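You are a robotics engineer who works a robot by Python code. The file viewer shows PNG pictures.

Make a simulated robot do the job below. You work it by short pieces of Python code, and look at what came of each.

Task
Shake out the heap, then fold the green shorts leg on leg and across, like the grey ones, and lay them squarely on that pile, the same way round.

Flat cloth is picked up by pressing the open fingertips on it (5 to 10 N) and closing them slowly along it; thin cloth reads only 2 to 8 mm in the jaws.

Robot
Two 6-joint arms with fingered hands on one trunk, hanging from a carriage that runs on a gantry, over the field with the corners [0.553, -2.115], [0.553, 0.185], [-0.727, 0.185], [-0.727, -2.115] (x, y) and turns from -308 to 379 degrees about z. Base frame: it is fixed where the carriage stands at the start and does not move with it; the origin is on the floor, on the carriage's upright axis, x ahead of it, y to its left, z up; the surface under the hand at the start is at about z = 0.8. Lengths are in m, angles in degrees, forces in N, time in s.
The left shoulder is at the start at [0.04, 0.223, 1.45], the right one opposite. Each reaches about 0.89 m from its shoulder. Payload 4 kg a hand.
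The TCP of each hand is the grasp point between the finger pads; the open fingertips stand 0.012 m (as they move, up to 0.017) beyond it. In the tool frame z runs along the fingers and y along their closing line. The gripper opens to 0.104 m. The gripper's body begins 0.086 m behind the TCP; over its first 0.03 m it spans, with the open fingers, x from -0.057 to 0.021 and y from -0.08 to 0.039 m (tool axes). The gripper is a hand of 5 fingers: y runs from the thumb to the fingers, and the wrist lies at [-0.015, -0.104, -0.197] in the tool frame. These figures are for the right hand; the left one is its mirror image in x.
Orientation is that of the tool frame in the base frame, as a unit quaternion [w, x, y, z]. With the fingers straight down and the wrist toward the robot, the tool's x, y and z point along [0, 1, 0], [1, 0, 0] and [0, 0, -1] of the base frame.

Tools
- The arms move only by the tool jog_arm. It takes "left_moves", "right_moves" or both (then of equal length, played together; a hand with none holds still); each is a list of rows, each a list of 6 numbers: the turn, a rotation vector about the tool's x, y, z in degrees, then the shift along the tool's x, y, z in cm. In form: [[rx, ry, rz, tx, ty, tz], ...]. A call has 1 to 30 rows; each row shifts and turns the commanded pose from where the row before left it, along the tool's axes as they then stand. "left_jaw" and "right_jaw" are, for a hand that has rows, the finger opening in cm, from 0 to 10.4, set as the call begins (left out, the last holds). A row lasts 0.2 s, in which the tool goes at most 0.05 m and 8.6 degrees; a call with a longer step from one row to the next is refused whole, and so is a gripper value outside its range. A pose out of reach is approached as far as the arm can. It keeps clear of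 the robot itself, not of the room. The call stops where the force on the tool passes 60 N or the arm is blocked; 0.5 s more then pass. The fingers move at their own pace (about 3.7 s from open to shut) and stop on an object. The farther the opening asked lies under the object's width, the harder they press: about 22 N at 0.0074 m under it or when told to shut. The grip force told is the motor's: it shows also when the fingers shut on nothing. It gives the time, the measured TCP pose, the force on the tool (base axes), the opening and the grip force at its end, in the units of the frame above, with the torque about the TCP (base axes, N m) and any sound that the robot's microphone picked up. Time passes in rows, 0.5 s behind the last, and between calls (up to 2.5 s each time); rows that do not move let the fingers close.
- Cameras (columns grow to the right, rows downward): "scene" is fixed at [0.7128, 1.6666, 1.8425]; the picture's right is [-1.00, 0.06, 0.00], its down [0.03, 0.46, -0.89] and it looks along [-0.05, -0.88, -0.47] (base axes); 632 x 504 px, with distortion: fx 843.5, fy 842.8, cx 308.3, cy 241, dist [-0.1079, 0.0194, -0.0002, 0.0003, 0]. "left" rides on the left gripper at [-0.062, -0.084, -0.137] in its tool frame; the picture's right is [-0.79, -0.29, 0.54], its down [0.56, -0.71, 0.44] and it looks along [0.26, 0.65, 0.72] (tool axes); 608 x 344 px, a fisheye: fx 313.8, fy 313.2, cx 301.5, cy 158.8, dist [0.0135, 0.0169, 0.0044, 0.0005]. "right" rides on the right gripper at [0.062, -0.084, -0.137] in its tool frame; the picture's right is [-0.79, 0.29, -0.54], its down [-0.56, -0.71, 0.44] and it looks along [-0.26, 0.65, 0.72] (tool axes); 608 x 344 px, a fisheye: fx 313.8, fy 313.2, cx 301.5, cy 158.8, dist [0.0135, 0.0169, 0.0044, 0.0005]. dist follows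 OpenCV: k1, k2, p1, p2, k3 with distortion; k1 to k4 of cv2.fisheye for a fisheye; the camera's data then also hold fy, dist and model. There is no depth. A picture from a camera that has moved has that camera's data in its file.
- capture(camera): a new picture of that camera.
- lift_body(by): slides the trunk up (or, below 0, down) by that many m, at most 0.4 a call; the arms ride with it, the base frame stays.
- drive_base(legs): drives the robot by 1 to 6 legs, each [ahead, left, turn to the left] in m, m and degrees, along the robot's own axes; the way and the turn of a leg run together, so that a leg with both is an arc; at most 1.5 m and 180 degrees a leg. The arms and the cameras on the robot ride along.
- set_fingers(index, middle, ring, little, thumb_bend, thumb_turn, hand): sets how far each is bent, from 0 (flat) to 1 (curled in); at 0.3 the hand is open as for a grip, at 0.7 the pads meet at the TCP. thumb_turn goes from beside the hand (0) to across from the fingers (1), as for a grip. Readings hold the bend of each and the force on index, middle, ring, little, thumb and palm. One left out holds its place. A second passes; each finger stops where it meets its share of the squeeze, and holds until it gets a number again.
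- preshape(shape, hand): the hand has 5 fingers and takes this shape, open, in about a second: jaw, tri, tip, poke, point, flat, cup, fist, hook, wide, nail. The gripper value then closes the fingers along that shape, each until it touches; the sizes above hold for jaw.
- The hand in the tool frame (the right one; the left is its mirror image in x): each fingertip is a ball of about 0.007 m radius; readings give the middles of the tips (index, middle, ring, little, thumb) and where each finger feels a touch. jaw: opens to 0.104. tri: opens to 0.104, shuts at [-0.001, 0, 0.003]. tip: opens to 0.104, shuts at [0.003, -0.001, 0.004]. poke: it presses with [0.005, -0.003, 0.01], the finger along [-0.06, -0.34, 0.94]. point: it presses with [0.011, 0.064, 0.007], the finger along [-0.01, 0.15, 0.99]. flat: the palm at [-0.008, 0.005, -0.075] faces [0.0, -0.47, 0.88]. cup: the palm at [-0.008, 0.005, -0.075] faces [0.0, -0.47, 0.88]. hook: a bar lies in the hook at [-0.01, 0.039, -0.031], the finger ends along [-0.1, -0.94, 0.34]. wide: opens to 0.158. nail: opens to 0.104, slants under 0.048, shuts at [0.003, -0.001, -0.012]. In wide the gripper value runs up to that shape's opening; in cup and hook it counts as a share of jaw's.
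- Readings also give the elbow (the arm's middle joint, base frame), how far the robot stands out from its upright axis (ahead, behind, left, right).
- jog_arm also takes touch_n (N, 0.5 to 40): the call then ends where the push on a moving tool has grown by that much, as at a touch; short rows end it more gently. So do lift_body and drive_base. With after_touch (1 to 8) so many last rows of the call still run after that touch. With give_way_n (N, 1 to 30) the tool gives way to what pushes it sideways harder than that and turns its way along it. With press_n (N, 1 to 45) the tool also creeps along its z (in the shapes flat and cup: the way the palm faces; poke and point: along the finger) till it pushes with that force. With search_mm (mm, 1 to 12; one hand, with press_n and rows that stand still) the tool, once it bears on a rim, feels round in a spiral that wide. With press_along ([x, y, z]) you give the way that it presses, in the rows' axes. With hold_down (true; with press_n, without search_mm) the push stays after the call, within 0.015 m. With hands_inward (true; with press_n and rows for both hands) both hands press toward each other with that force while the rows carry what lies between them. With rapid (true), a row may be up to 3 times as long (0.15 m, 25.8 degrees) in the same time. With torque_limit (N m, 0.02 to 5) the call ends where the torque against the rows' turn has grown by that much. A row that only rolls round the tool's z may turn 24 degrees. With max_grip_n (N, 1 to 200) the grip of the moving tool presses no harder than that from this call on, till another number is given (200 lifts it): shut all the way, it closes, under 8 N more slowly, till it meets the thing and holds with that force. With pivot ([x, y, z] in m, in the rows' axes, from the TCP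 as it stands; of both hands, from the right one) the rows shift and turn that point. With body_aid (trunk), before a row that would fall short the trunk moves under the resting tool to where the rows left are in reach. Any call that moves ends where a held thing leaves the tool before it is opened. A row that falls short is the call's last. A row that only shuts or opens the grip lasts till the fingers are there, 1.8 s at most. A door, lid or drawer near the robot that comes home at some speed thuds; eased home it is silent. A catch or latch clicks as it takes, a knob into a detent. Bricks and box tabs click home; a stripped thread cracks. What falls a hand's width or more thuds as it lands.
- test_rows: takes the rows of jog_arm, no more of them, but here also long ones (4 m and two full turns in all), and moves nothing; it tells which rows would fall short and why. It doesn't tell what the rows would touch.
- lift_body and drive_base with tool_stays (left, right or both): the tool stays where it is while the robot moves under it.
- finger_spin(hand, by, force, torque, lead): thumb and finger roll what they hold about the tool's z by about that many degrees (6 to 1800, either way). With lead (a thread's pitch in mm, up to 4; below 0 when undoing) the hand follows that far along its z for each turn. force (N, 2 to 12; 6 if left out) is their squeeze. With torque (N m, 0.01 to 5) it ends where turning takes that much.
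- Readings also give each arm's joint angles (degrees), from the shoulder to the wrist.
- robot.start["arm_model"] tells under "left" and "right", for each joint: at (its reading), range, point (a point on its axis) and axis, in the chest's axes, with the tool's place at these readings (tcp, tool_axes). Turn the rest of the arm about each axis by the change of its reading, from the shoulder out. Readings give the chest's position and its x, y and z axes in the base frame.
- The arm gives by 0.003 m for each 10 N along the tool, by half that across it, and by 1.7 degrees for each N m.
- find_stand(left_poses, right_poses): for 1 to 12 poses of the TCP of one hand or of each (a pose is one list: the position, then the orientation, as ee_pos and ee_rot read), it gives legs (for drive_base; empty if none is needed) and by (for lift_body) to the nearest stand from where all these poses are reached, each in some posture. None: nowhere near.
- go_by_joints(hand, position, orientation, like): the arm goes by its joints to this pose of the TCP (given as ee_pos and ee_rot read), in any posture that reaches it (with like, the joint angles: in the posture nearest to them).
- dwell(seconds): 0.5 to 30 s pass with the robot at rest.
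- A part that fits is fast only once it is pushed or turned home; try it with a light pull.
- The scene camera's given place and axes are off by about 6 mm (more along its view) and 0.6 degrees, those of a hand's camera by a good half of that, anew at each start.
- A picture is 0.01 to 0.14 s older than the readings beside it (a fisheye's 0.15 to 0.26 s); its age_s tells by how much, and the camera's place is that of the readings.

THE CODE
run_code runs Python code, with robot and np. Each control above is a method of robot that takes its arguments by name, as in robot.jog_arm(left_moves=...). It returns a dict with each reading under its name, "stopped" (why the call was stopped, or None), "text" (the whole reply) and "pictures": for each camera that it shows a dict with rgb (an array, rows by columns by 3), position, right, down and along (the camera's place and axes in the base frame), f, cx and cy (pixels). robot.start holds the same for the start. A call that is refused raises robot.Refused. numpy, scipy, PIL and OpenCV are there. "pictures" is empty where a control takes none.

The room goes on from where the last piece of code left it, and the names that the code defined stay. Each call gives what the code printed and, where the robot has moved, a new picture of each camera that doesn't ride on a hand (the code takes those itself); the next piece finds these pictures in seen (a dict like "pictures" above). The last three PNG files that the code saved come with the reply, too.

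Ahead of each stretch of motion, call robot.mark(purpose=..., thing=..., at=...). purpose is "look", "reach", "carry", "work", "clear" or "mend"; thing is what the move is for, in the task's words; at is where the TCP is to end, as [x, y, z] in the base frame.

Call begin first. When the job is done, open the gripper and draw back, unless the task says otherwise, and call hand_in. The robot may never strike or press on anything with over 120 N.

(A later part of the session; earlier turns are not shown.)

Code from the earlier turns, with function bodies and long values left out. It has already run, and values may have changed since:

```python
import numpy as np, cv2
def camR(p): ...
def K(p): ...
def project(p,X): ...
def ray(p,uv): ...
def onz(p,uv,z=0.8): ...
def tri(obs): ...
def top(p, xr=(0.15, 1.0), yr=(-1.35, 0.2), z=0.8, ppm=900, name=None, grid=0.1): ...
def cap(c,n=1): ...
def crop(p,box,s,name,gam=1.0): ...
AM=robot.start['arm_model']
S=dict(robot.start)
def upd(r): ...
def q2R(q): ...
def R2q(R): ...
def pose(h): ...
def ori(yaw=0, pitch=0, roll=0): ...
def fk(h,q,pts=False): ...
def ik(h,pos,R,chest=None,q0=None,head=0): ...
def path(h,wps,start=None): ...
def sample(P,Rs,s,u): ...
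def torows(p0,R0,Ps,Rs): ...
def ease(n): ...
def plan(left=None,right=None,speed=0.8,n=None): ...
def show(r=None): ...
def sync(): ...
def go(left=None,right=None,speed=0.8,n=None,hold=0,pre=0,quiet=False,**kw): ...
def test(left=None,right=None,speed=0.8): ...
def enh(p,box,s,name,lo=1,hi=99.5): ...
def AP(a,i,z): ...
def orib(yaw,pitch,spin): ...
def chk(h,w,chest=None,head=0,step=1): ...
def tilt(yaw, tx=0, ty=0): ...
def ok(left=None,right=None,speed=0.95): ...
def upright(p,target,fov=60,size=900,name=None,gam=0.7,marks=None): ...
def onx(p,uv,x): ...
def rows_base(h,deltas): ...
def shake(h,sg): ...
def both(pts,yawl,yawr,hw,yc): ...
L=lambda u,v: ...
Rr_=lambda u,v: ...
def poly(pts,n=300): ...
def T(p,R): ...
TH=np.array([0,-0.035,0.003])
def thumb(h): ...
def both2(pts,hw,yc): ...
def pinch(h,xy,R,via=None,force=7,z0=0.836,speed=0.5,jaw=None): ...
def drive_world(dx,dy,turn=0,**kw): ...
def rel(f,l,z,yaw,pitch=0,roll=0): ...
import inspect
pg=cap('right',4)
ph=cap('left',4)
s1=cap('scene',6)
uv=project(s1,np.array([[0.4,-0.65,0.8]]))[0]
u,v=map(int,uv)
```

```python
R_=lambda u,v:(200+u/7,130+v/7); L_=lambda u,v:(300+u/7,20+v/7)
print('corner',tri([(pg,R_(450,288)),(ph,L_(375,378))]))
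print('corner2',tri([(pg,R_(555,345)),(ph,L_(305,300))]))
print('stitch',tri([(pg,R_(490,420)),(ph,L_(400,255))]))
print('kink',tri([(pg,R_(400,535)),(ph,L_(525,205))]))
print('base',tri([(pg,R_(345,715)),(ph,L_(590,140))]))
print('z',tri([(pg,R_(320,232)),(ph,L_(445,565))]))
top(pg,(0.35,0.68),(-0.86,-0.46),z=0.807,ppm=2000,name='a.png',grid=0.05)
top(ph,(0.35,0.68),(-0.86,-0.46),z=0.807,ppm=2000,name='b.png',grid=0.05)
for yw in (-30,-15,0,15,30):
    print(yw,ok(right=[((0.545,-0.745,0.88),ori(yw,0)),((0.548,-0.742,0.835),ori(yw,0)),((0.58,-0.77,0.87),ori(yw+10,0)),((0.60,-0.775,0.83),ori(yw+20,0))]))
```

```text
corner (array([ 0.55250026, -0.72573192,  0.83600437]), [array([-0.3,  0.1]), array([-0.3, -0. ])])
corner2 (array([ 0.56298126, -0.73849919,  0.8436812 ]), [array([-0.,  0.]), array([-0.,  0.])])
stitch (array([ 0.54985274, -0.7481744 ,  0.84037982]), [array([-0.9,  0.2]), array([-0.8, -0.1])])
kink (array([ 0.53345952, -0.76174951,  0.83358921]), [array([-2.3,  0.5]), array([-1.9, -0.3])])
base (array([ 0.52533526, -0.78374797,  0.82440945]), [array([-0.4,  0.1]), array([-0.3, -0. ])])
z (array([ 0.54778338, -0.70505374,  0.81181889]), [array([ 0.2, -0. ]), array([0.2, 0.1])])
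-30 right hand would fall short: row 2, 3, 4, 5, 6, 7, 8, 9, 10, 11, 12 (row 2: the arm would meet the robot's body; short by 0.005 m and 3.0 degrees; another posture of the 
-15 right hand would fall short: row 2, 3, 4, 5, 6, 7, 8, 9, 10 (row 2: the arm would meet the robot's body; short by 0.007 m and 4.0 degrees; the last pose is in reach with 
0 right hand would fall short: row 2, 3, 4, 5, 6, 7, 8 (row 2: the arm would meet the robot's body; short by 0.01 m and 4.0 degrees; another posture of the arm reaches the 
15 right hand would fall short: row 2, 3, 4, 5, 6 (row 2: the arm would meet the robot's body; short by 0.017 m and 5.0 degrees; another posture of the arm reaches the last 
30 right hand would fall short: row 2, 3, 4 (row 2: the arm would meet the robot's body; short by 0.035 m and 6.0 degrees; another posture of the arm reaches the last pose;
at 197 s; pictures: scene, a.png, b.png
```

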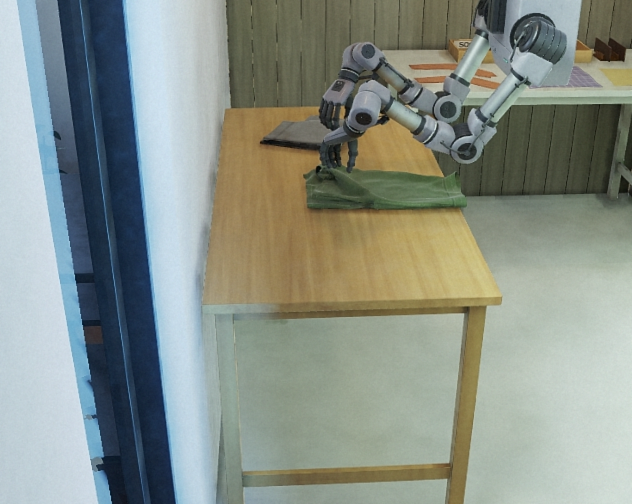

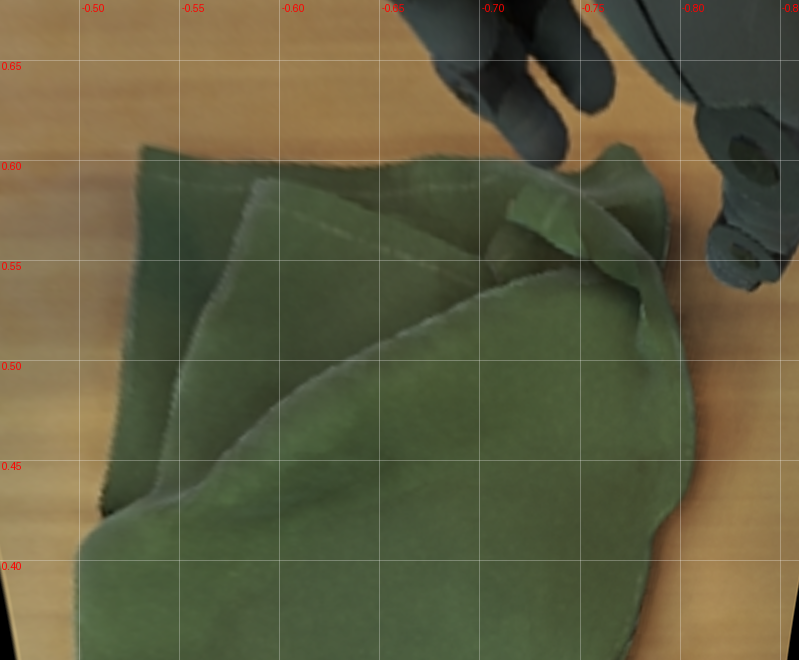

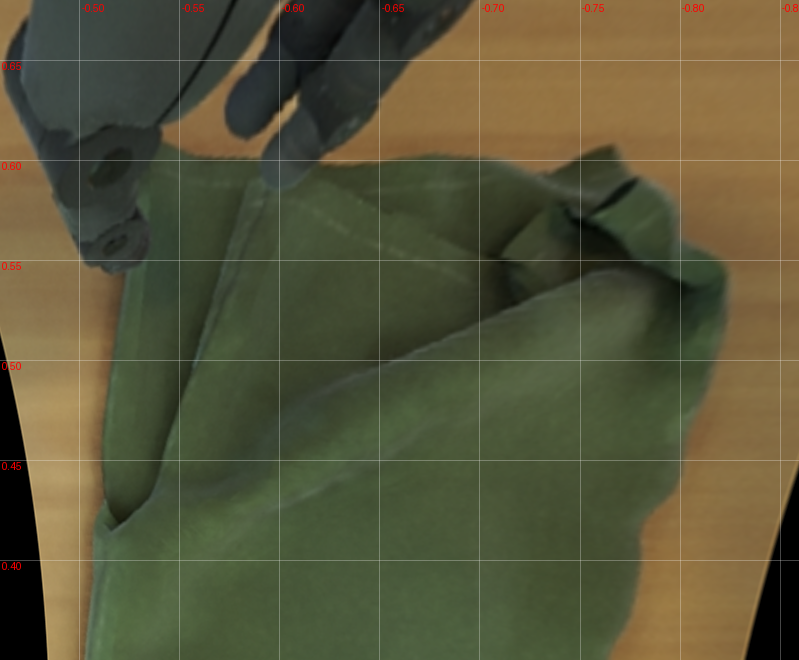

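```python
print(S['right_joint angles'],S['left_joint angles'],S['chest position'])
for yw in (-30,-15,0,10,20):
    for pt in (0,15,30):
        print(yw,pt,ok(right=[((0.55,-0.79,0.90),ori((yw+50)/2,pt/2)),((0.55,-0.745,0.87),ori(yw,pt)),((0.55,-0.745,0.835),ori(yw,pt)),((0.58,-0.77,0.87),ori(yw+10,pt)),((0.60,-0.775,0.83),ori(yw+20,pt))])[:110])
```

```text
[23.3, -10.3, 0.0, 107.0, 17.7, -103.8, -39.6] [25.3, -9.2, 0.0, 99.0, 20.6, -100.1, -44.8] [-0.0429, -0.675, 1.2989]
-30 0 right hand would fall short: row 3, 4, 5, 6, 7, 8, 9, 10, 11 (row 3: the arm would meet the robot's body; shor
-30 15 right hand would fall short: row 3, 4, 5, 6, 7, 8, 9, 10, 11 (row 3: the arm would meet the robot's body; shor
-30 30 right hand would fall short: row 3, 4, 5, 6, 7, 8, 9, 10, 11 (row 3: the arm would meet the robot's body; shor
-15 0 right hand would fall short: row 3, 4, 5, 6, 7, 8, 9 (row 3: the arm would meet the robot's body; short by 0.0
-15 15 right hand would fall short: row 3, 4, 5, 6, 7, 8, 9 (row 3: the arm would meet the robot's body; short by 0.0
-15 30 right hand would fall short: row 3, 4, 5, 6, 7, 8, 9, 10 (row 3: the arm would meet the robot's body; short by
0 0 right hand would fall short: row 4, 5, 6, 7 (row 4: the arm would meet the robot's body; short by 0.017 m and 
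0 15 right hand would fall short: row 3, 4, 5, 6, 7 (row 3: the arm would meet the robot's body; short by 0.004 m a
0 30 right hand would fall short: row 4, 5, 6, 7, 8 (row 4: the arm would meet the robot's body; short by 0.016 m a
10 0 right hand would fall short: row 4, 5, 6 (row 4: the arm would meet the robot's body; short by 0.018 m and 7.0
10 15 right hand would fall short: row 4, 5, 6 (row 4: the arm would meet the robot's body; short by 0.019 m and 8.0
10 30 right hand would fall short: row 4, 5, 6, 7 (row 4: the arm would meet the robot's body; short by 0.009 m and 
20 0 right hand would fall short: row 4, 5 (row 4: the arm would meet the robot's body; short by 0.031 m and 8.0 de
20 15 right hand would fall short: row 4, 5 (row 4: the arm would meet the robot's body; short by 0.029 m and 8.0 de
20 30 right hand would fall short: row 4, 5, 6 (row 4: the arm would meet the robot's body; short by 0.007 m and 3.0
at 197 s; pictures: scene
```

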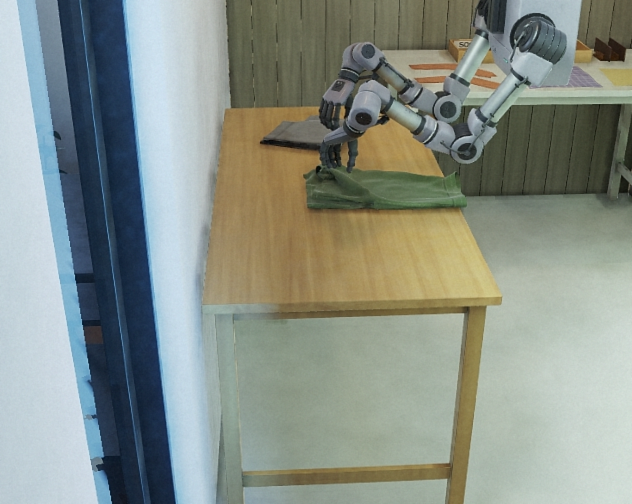

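```python
robot.mark(purpose='mend',thing='green shorts, upper leg inner hem corner',at=[0.549,-0.606,0.816])
if pinch('left',(0.549,-0.606),ori(-60,0),via=[((0.54,-0.585,0.875),ori(-59,0))],force=5,z0=0.838,speed=0.6):
    pg=cap('right',3); enh(pg,(100,0,400,300),3,'a.png')
```

```text
touch [0.5499, -0.6066, 0.8154] [-0.3, -0.1, 2.0] True
t 203.2 stopped None base [-0.0421, -0.6741, 0.6] chest [-0.0424, -0.6745, 1.299]
  left [ 0.5503 -0.6063  0.8158] yaw,pitch,roll [-59.9   0.1   0.2] F [0.1, -0.2, 4.6] open 0.0 grip 21.9 [0.0, 0.0, 0.0, 0.0, 0.1, 0.0] q [30.8, -13.9, 0.0, 67.2, 18.3, -77.1, -56.5]
  right [ 0.4897 -0.806   0.9554] yaw,pitch,roll [50.6  0.1 -0.2] F [0.3, 0.3, 0.1] open 0.0396 grip 0.0 [0.0, 0.1, 0.1, 0.1, 0.0, 0.0] q [23.4, -10.3, 0.0, 107.0, 17.6, -103.9, -39.6]
at 203 s; pictures: scene, a.png
```

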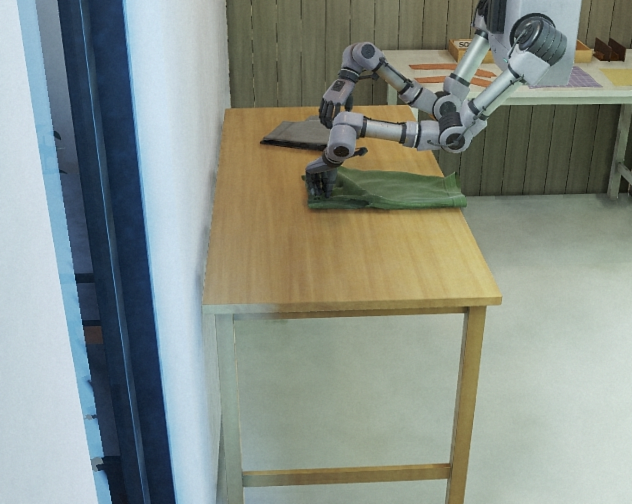

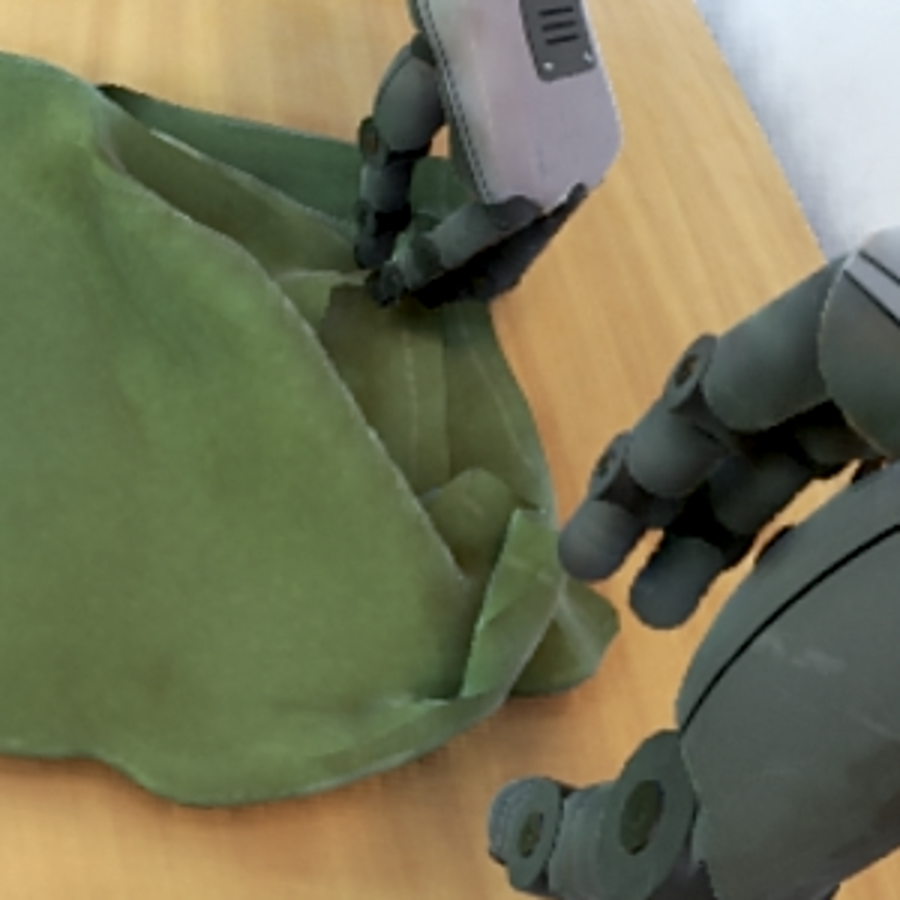

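```python
robot.mark(purpose='mend',thing='green shorts, upper leg inner hem corner',at=[0.58,-0.553,0.83])
w=[((0.553,-0.60,0.842),ori(-58,0)),((0.58,-0.553,0.835),ori(-48,0))]
print(ok(left=w,speed=0.4))
go(left=w,speed=0.4)
pg=cap('right',3); enh(pg,(100,0,400,300),3,'a.png')
s1=cap('scene',4); enh(s1,(257,127,477,247),5,'c.png')
```

```text
OK
6 rows
t 204.9 stopped None base [-0.0421, -0.6742, 0.6] chest [-0.0429, -0.6745, 1.299]
  left [ 0.5791 -0.5524  0.8329] yaw,pitch,roll [-48.2  -0.    0. ] F [-0.8, -0.3, -0.1] open 0.0 grip 22.3 [0.0, 0.1, 0.0, 0.0, 0.0, 0.0] q [32.8, -9.0, 0.0, 67.7, 18.7, -74.6, -46.6]
  right [ 0.4889 -0.806   0.9552] yaw,pitch,roll [50.6  0.1 -0.1] F [0.3, 0.0, 0.2] open 0.0396 grip 0.0 [0.0, 0.0, 0.0, 0.1, 0.1, 0.0] q [23.4, -10.3, 0.0, 107.0, 17.6, -103.9, -39.6]
at 205 s; pictures: scene, a.png, c.png
```

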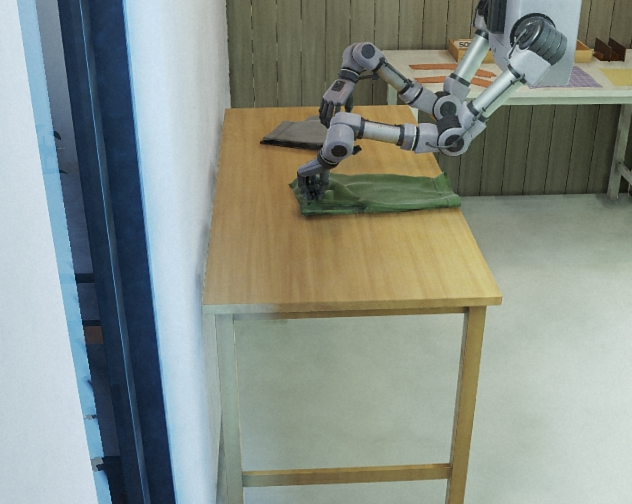

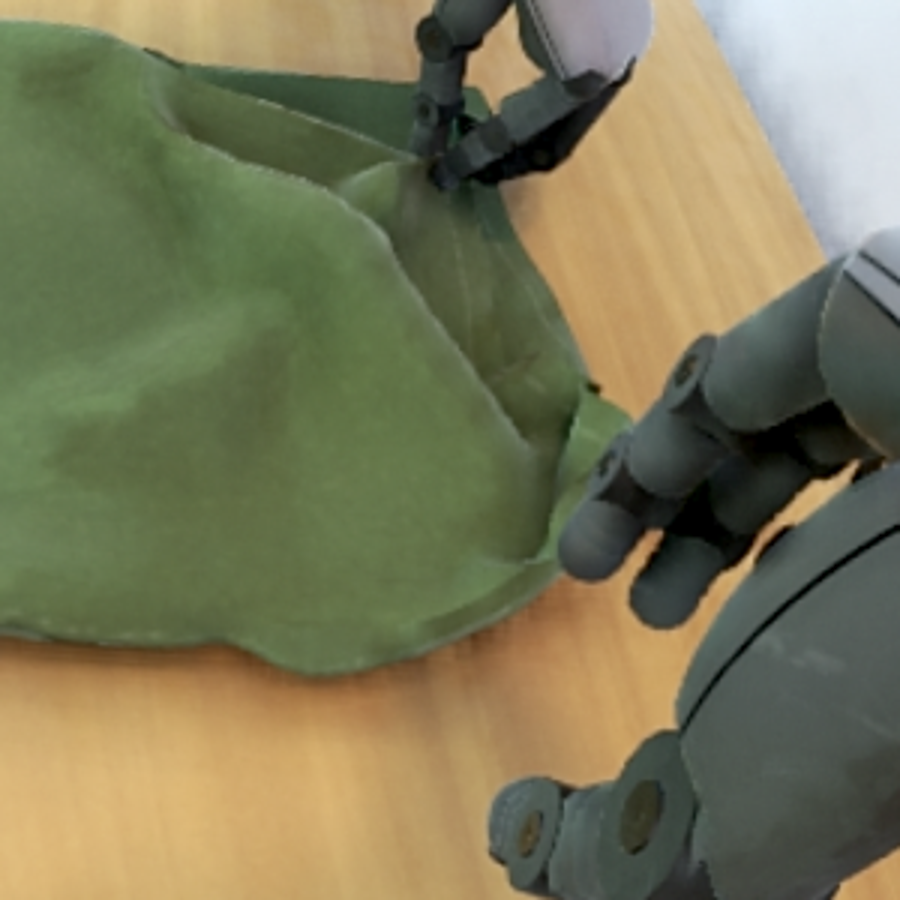

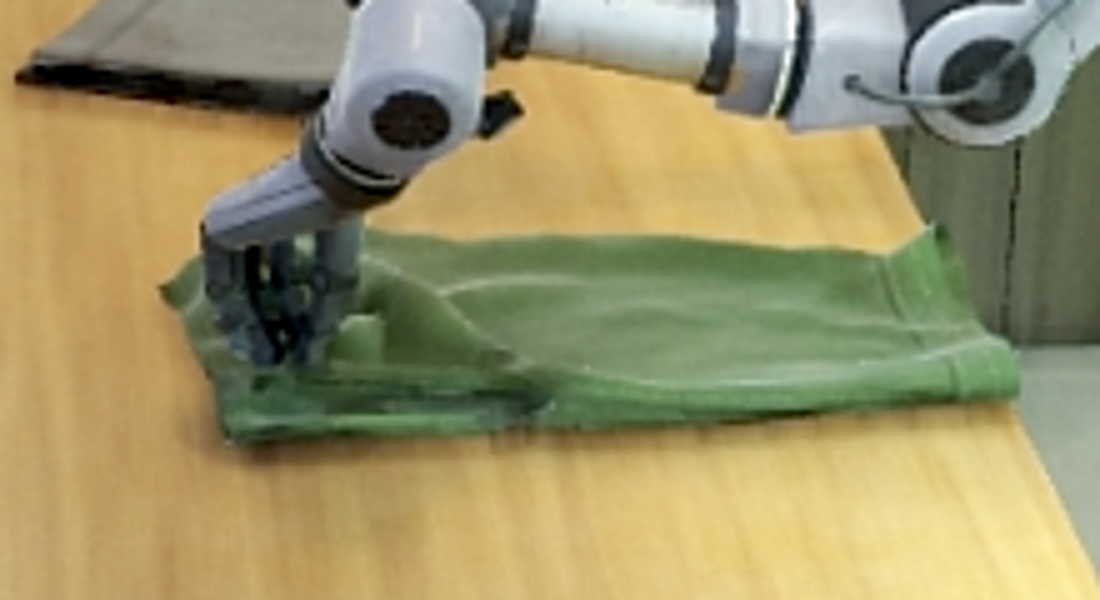

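```python
ph=cap('left',3); enh(ph,(150,0,608,344),2.5,'b.png')
top(pg,(0.12,0.70),(-0.86,-0.42),z=0.807,ppm=1600,name='a.png',grid=0.05)
top(s1,(0.10,0.70),(-0.86,-0.40),z=0.807,ppm=1400,name='c.png',grid=0.05)
```

```text
at 205 s; pictures: b.png, a.png, c.png
```

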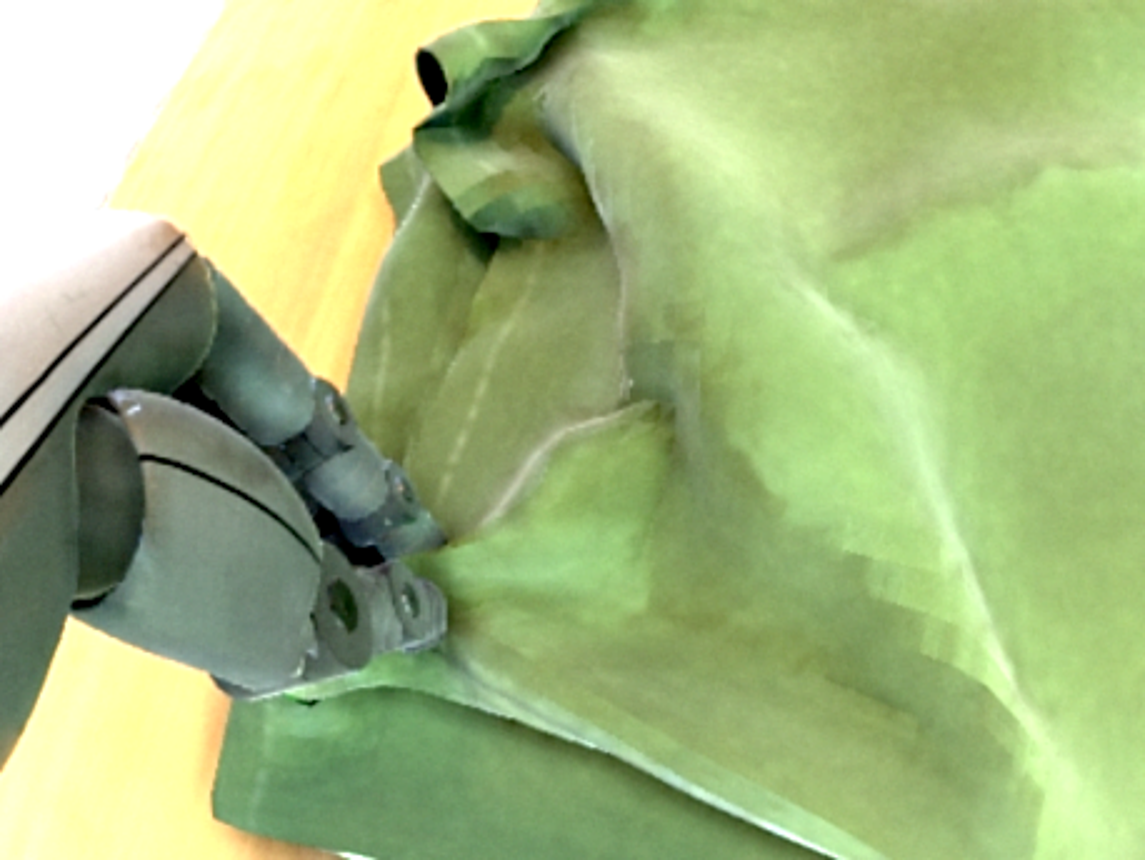

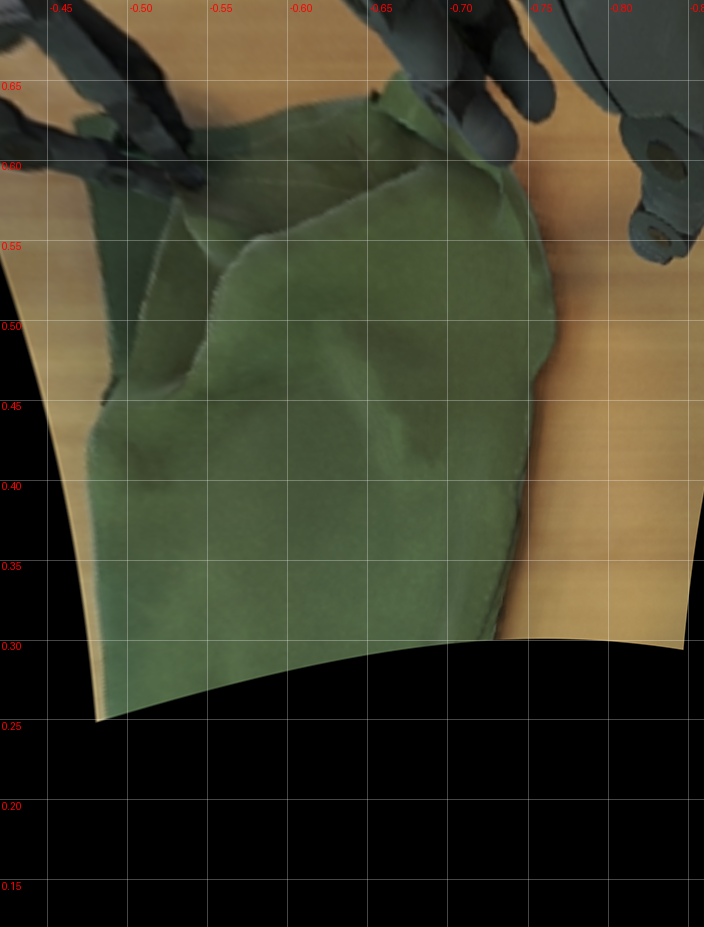

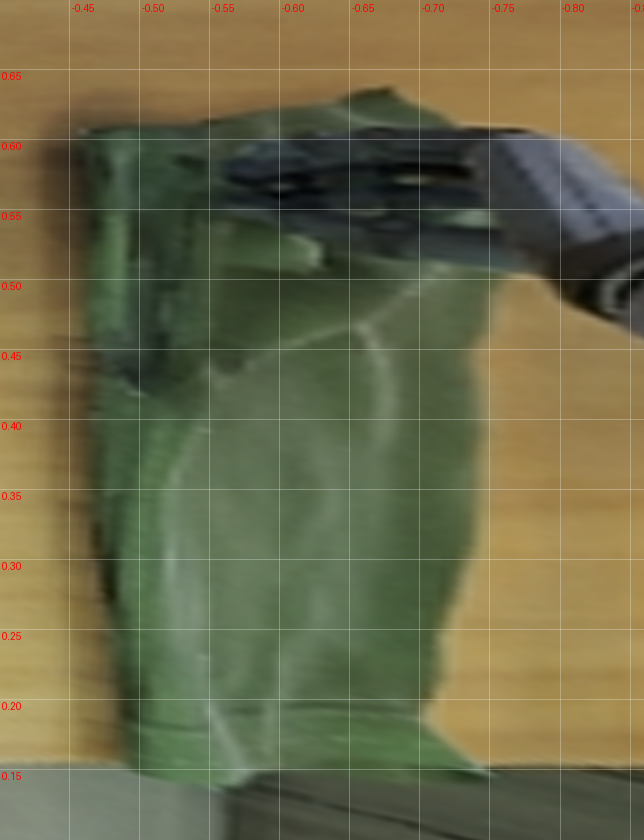

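```python
robot.mark(purpose='mend',thing='green shorts',at=[0.538,-0.606,0.822])
w=[((0.565,-0.58,0.824),ori(-54,0)),((0.538,-0.606,0.821),ori(-62,0))]
print(ok(left=w,speed=0.35))
go(left=w,speed=0.3)
pg=cap('right',3); top(pg,(0.12,0.70),(-0.86,-0.42),z=0.807,ppm=1400,name='a.png',grid=0.05)
s1=cap('scene',4); enh(s1,(257,127,477,247),5,'b.png')
top(s1,(0.10,0.70),(-0.86,-0.40),z=0.807,ppm=1400,name='c.png',grid=0.05)
```

```text
OK
6 rows
t 206.6 stopped None base [-0.0421, -0.6741, 0.6] chest [-0.0425, -0.6743, 1.299]
  left [ 0.5378 -0.605   0.8191] yaw,pitch,roll [-62.2   0.1   0.1] F [1.3, 0.9, 1.4] open 0.0 grip 22.3 [0.0, 0.0, 0.0, 0.0, 0.0, 0.0] q [29.1, -14.0, 0.0, 70.8, 18.9, -80.2, -58.2]
  right [ 0.4896 -0.8057  0.9554] yaw,pitch,roll [50.6  0.1 -0.2] F [0.4, 0.0, 0.1] open 0.0396 grip 0.2 [0.0, 0.0, 0.1, 0.0, 0.0, 0.1] q [23.4, -10.3, 0.0, 107.0, 17.6, -103.9, -39.6]
at 207 s; pictures: scene, a.png, b.png, c.png
```

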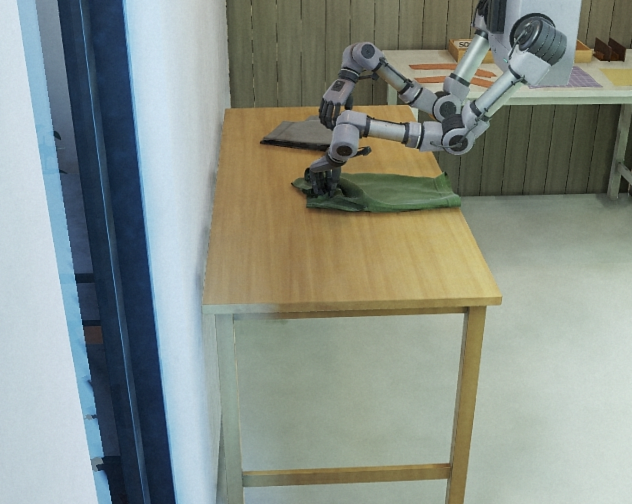

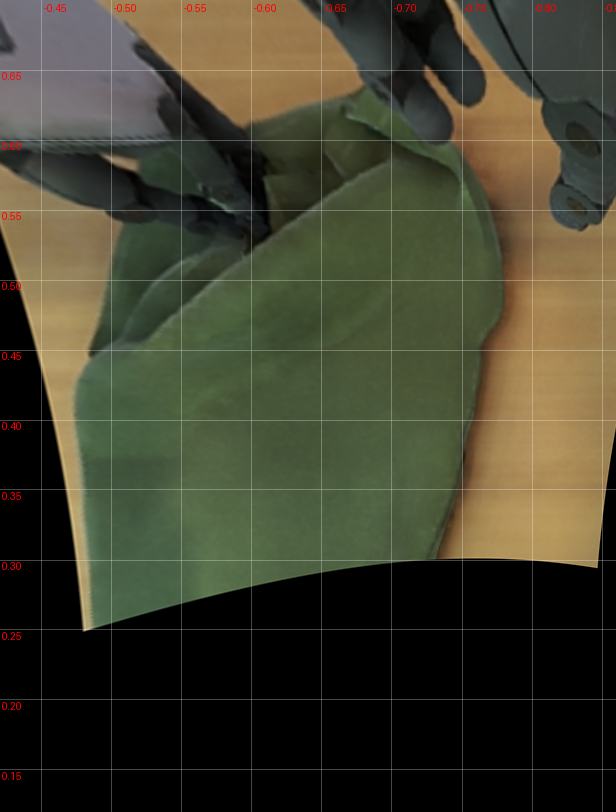

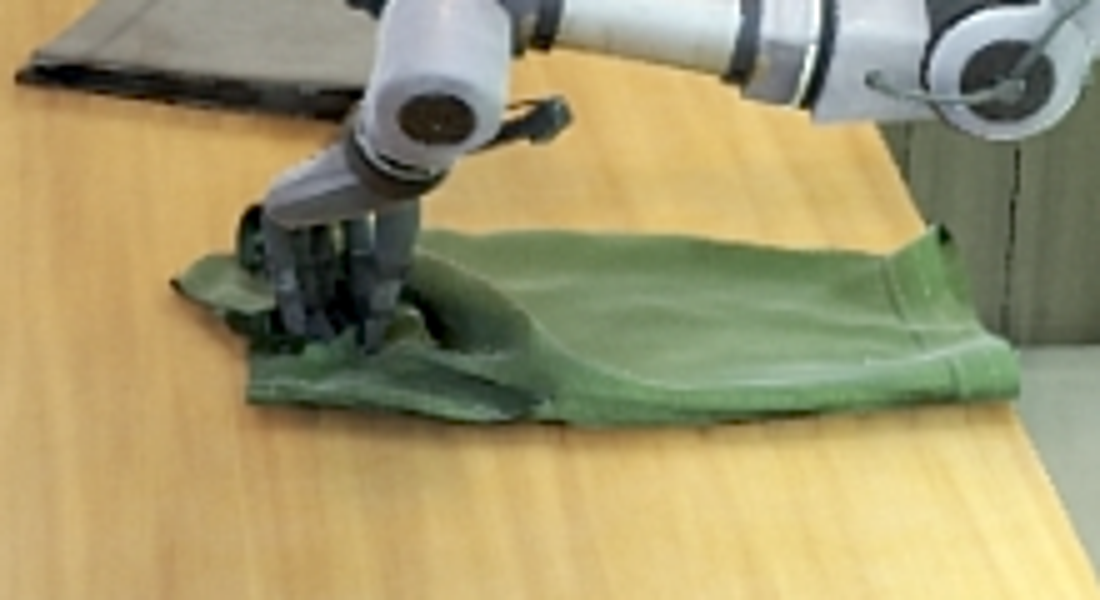

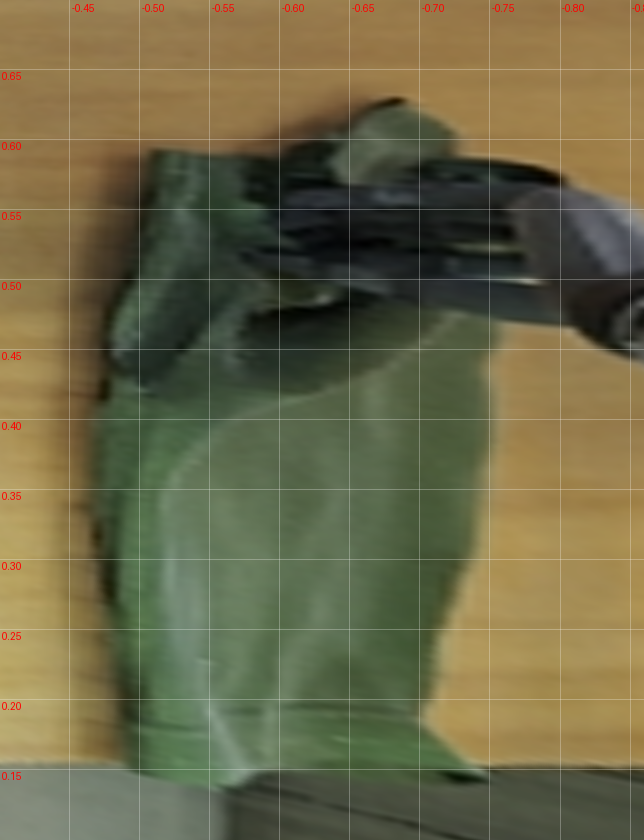

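```python
print(S['trunk travel left (down, up)'],AM['right']['range'])
yc=-0.5925;hw=0.0625
def tryst(bx,cz,pts,verbose=True):
    q=[10,0,0,100,90,-30,0]; worst=0
    for x,z,p,yw in pts:
        q,e=ik('right',(x,yc-hw,z),ori(yw,p),chest=(bx,yc,cz),q0=q)
        if verbose: print('  ',(x,z,p,yw),q,e)
pts=[(0.16,0.80,50,38),(0.16,0.82,50,38),(0.20,0.95,50,40),(0.24,1.1,50,42),(0.24,1.22,50,45),(0.18,1.13,48,45),(0.11,1.04,45,45),(0.2,1.04,35,45),(0.3,0.98,22,48),(0.37,0.89,10,50),(0.39,0.84,5,50)]
for bx,cz in ((-0.22,1.42),(-0.26,1.40),(-0.2,1.45)):
    print(bx,cz); tryst(bx,cz,pts)
```

```text
[-0.472, 0.328] [[-66.0, 170.0], [-23.0, 147.0], [0.0, 0.0], [2.0, 144.0], [-164.0, 164.0], [-115.0, 115.0], [-172.0, 172.0]]
-0.22 1.42
   (0.16, 0.8, 50, 38) [ -13.    2.    0.   72.  122.  -46. -131.] 0.0
   (0.16, 0.82, 50, 38) [ -15.    2.    0.   79.  117.  -43. -126.] 0.0
   (0.2, 0.95, 50, 40) [-20.  -3.   0. 110.  82. -41. -86.] 0.0
   (0.24, 1.1, 50, 42) [-12. -11.   0. 130.  54. -57. -55.] 0.0
   (0.24, 1.22, 50, 45) [ -0. -16.   0. 142.  43. -76. -37.] 0.0
   (0.18, 1.13, 48, 45) [-19. -13.   0. 142.  52. -66. -51.] 0.0
   (0.11, 1.04, 45, 45) [-34.  -9.   0. 138.  63. -56. -68.] 0.0
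   (0.2, 1.04, 35, 45) [-15. -16.   0. 130.  41. -69. -55.] 0.0
   (0.3, 0.98, 22, 48) [  6. -13.   0. 104.  31. -71. -51.] 0.0
   (0.37, 0.89, 10, 50) [ 23. -11.   0.  69.  26. -61. -55.] 0.0
   (0.39, 0.84, 5, 50) [ 33. -11.   0.  45.  26. -51. -58.] 0.0
-0.26 1.4
   (0.16, 0.8, 50, 38) [  -9.    1.    0.   75.  116.  -43. -124.] 0.0
   (0.16, 0.82, 50, 38) [ -12.    1.    0.   82.  111.  -41. -118.] 0.0
   (0.2, 0.95, 50, 40) [-14.  -4.   0. 109.  75. -42. -79.] 0.0
   (0.24, 1.1, 50, 42) [ -4. -11.   0. 126.  51. -58. -50.] 0.0
   (0.24, 1.22, 50, 45) [  8. -14.   0. 137.  42. -76. -34.] 0.0
   (0.18, 1.13, 48, 45) [-10. -13.   0. 139.  48. -68. -46.] 0.0
   (0.11, 1.04, 45, 45) [-27. -11.   0. 137.  57. -59. -61.] 0.0
   (0.2, 1.04, 35, 45) [ -7. -15.   0. 127.  39. -71. -50.] 0.0
   (0.3, 0.98, 22, 48) [ 13. -12.   0.  99.  31. -71. -49.] 0.0
   (0.37, 0.89, 10, 50) [ 31. -11.   0.  60.  28. -60. -54.] 0.0
   (0.39, 0.84, 5, 50) [ 47. -10.   0.  24.  32. -44. -62.] 0.0
-0.2 1.45
   (0.16, 0.8, 50, 38) [ -10.    2.    0.   61.  128.  -51. -141.] 0.0
   (0.16, 0.82, 50, 38) [ -14.    2.    0.   70.  125.  -48. -135.] 0.0
   (0.2, 0.95, 50, 40) [-21.  -1.   0. 106.  90. -40. -95.] 0.0
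   (0.24, 1.1, 50, 42) [-17.  -9.   0. 129.  59. -53. -60.] 0.0
   (0.24, 1.22, 50, 45) [ -7. -15.   0. 143.  47. -72. -42.] 0.0
   (0.18, 1.13, 48, 45) [-24. -11.   0. 141.  57. -61. -57.] 0.0
   (0.11, 1.04, 45, 45) [-38.  -6.   0. 134.  69. -51. -75.] 0.0
   (0.2, 1.04, 35, 45) [-19. -14.   0. 128.  45. -64. -59.] 0.0
   (0.3, 0.98, 22, 48) [  2. -13.   0. 103.  33. -67. -55.] 0.0
   (0.37, 0.89, 10, 50) [ 20. -11.   0.  68.  28. -58. -58.] 0.0
   (0.39, 0.84, 5, 50) [ 31. -11.   0.  43.  28. -47. -61.] 0.0
at 207 s; pictures: none, as the robot has not moved
```

```python
robot.mark(purpose='clear',thing='green shorts',at=[0.51,-0.56,0.93])
go(left=[((0.538,-0.603,0.86),ori(-62,0)),((0.51,-0.56,0.93),ori(-56,5))],pre=4,speed=0.6,left_jaw=5.0)
s1=cap('scene',3); enh(s1,(257,127,477,247),5,'b.png')
robot.mark(purpose='reach',thing='green shorts waistband',at=[0.16,-0.53,0.82])
drive_world(-0.23+0.042,-0.5925+0.674,-0.6)
r=upd(robot.lift_body(by=0.11)); sync(); show(r)
pg=cap('right',3); ph=cap('left',3)
top(pg,(0.08,0.70),(-0.86,-0.42),z=0.81,ppm=1400,name='a.png',grid=0.05)
top(ph,(0.08,0.70),(-0.86,-0.42),z=0.81,ppm=1400,name='c.png',grid=0.05)
```

```text
10 rows
t 209.9 stopped None base [-0.0421, -0.6742, 0.6] chest [-0.0426, -0.6744, 1.299]
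  left [ 0.5096 -0.5592  0.9275] yaw,pitch,roll [-56.3   5.1  -0.2] F [0.4, 0.2, -0.3] open 0.0497 grip 0.0 [0.0, 0.0, 0.1, 0.0, 0.1, 0.0] q [24.3, -9.9, 0.0, 98.7, 24.6, -96.5, -46.1]
  right [ 0.4894 -0.806   0.9553] yaw,pitch,roll [50.6  0.1 -0.2] F [0.3, 0.1, 0.2] open 0.0396 grip 0.0 [0.0, 0.0, 0.0, 0.0, 0.0, 0.0] q [23.4, -10.3, 0.0, 107.0, 17.7, -103.9, -39.6]
t 211.8 stopped None base [-0.227, -0.5972, 0.6] chest [-0.229, -0.5925, 1.2989]
  left [ 0.3237 -0.479   0.9276] yaw,pitch,roll [-56.5   5.   -0.3] F [0.1, 0.1, 0.3] open 0.0497 grip 0.0 [0.0, 0.0, 0.0, 0.0, 0.0, 0.0] q [24.4, -9.9, 0.0, 98.6, 24.6, -96.6, -46.1]
  right [ 0.3024 -0.7256  0.9551] yaw,pitch,roll [50.4  0.  -0.1] F [0.6, 0.0, -0.1] open 0.0396 grip 0.1 [0.0, 0.1, 0.0, 0.1, 0.1, 0.0] q [23.4, -10.3, 0.0, 107.0, 17.6, -103.9, -39.6]
t 213.7 stopped None base [-0.2274, -0.597, 0.6] chest [-0.2292, -0.5924, 1.409]
  left [ 0.3235 -0.4791  1.0372] yaw,pitch,roll [-56.5   5.   -0.3] F [-0.1, 0.3, 0.1] open 0.0497 grip 0.0 [0.1, 0.1, 0.0, 0.1, 0.0, 0.1] q [24.4, -9.9, 0.0, 98.5, 24.6, -96.6, -46.1]
  right [ 0.3021 -0.7259  1.0648] yaw,pitch,roll [50.4  0.  -0.1] F [0.1, -0.1, 0.3] open 0.0396 grip 0.1 [0.0, 0.0, 0.0, 0.0, 0.1, 0.0] q [23.3, -10.2, 0.0, 107.0, 17.7, -103.8, -39.6]
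at 214 s; pictures: scene, b.png, a.png, c.png
```

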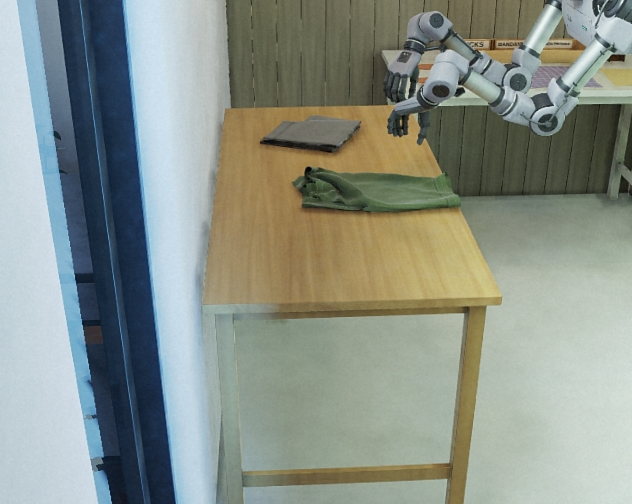

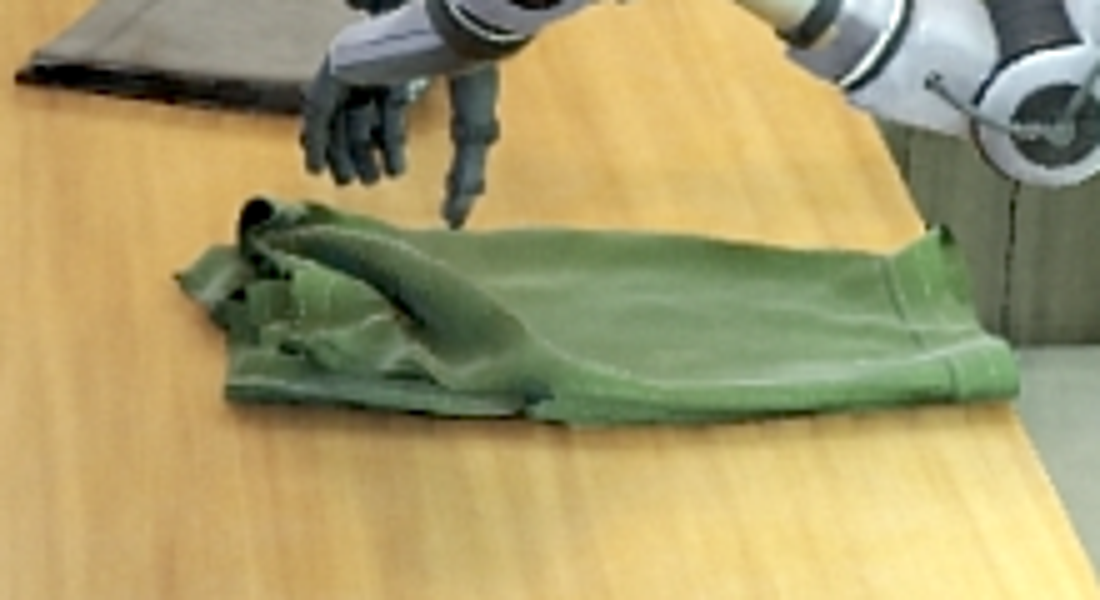

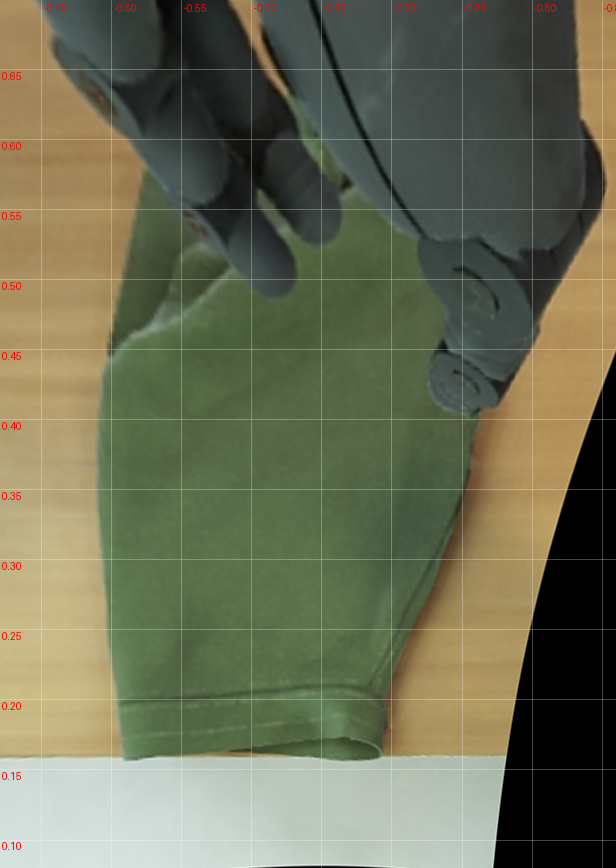

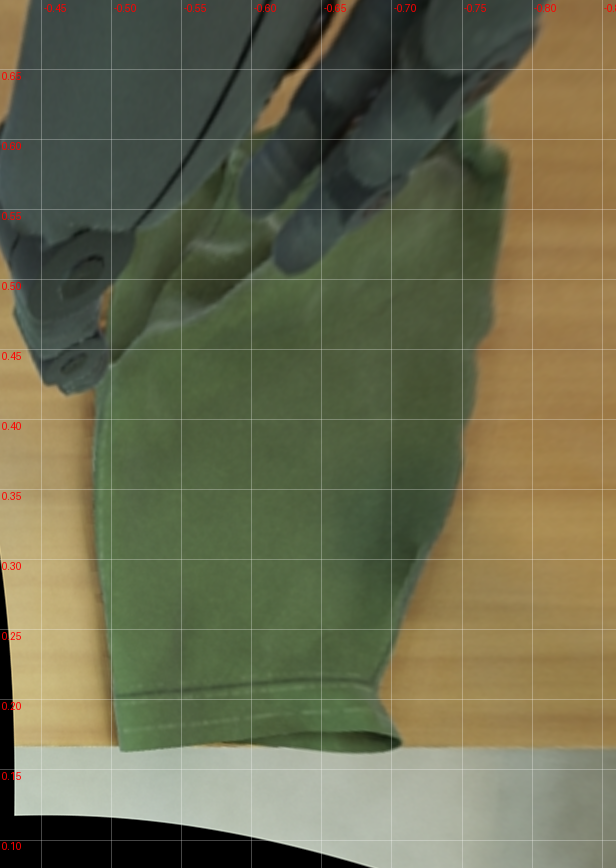

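```python
yc=-0.599;hw=0.064
L,R=both2([(0.20,0.95,35,45),(0.165,0.86,50,38),(0.165,0.825,50,38)],hw,yc)
L[0]=((0.21,-0.515,0.95),L[0][1]); R[0]=((0.21,-0.69,0.95),R[0][1])
print(ok(left=L,right=R))
L2,R2=both2([(0.165,0.78,50,38),(0.13,0.78,50,38)],hw,yc)
print(ok(left=L+L2,right=R+R2))
print(S['right_fingertips'])
```

```text
OK
OK
[[0.0085, 0.0274, 0.0038], [-0.0098, 0.0275, 0.0041], [-0.0272, 0.0268, 0.0], [-0.0491, 0.0282, -0.0119], [0.0, -0.0281, 0.0032]]
at 214 s; pictures: scene
```

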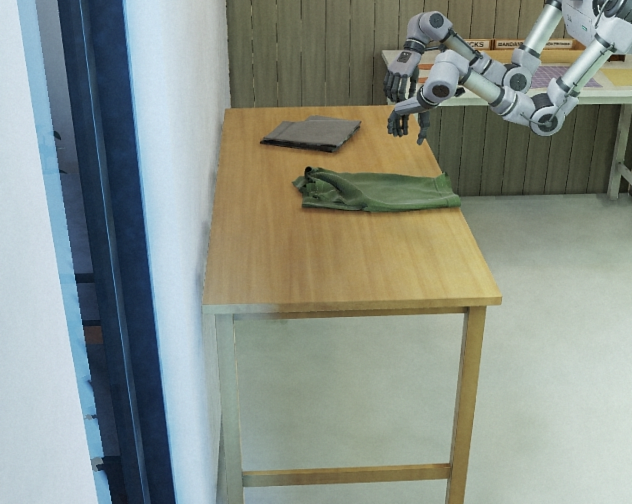

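```python
def tips(h):
    p,Rr=pose(h); return p+Rr.apply(np.array(S[h+'_fingertips']))
robot.mark(purpose='reach',thing='green shorts waistband',at=[0.165,-0.599,0.825])
go(left=L,right=R,left_jaw=7.0,right_jaw=7.0)
for h in ('left','right'): print(np.round(tips(h),3))
pg=cap('right',3); ph=cap('left',3); enh(pg,(0,0,608,344),2,'a.png'); enh(ph,(0,0,608,344),2,'b.png')
```

```text
10 rows
t 216.3 stopped None base [-0.2274, -0.597, 0.6] chest [-0.2291, -0.5924, 1.409]
  left [ 0.1649 -0.5348  0.8259] yaw,pitch,roll [-37.9  50.1   0. ] F [-0.9, -0.1, 0.2] open 0.0662 grip 0.1 [0.1, 0.0, 0.0, 0.0, 0.0, 0.0] q [-15.3, 0.1, 0.0, 83.6, 111.1, -41.8, -119.6]
  right [ 0.1659 -0.6635  0.8248] yaw,pitch,roll [38.1 50.1 -0.1] F [0.6, 0.4, -1.1] open 0.0688 grip 0.1 [0.1, 0.1, 0.1, 0.0, 0.1, 0.0] q [-15.5, 2.9, 0.0, 83.3, 115.3, -41.5, -121.1]
[[ 0.182 -0.56   0.855]
 [ 0.194 -0.545  0.855]
 [ 0.204 -0.527  0.858]
 [ 0.211 -0.505  0.866]
 [ 0.145 -0.519  0.791]]
[[ 0.184 -0.638  0.854]
 [ 0.195 -0.653  0.854]
 [ 0.205 -0.67   0.857]
 [ 0.212 -0.694  0.866]
 [ 0.146 -0.679  0.79 ]]
at 216 s; pictures: scene, a.png, b.png
```

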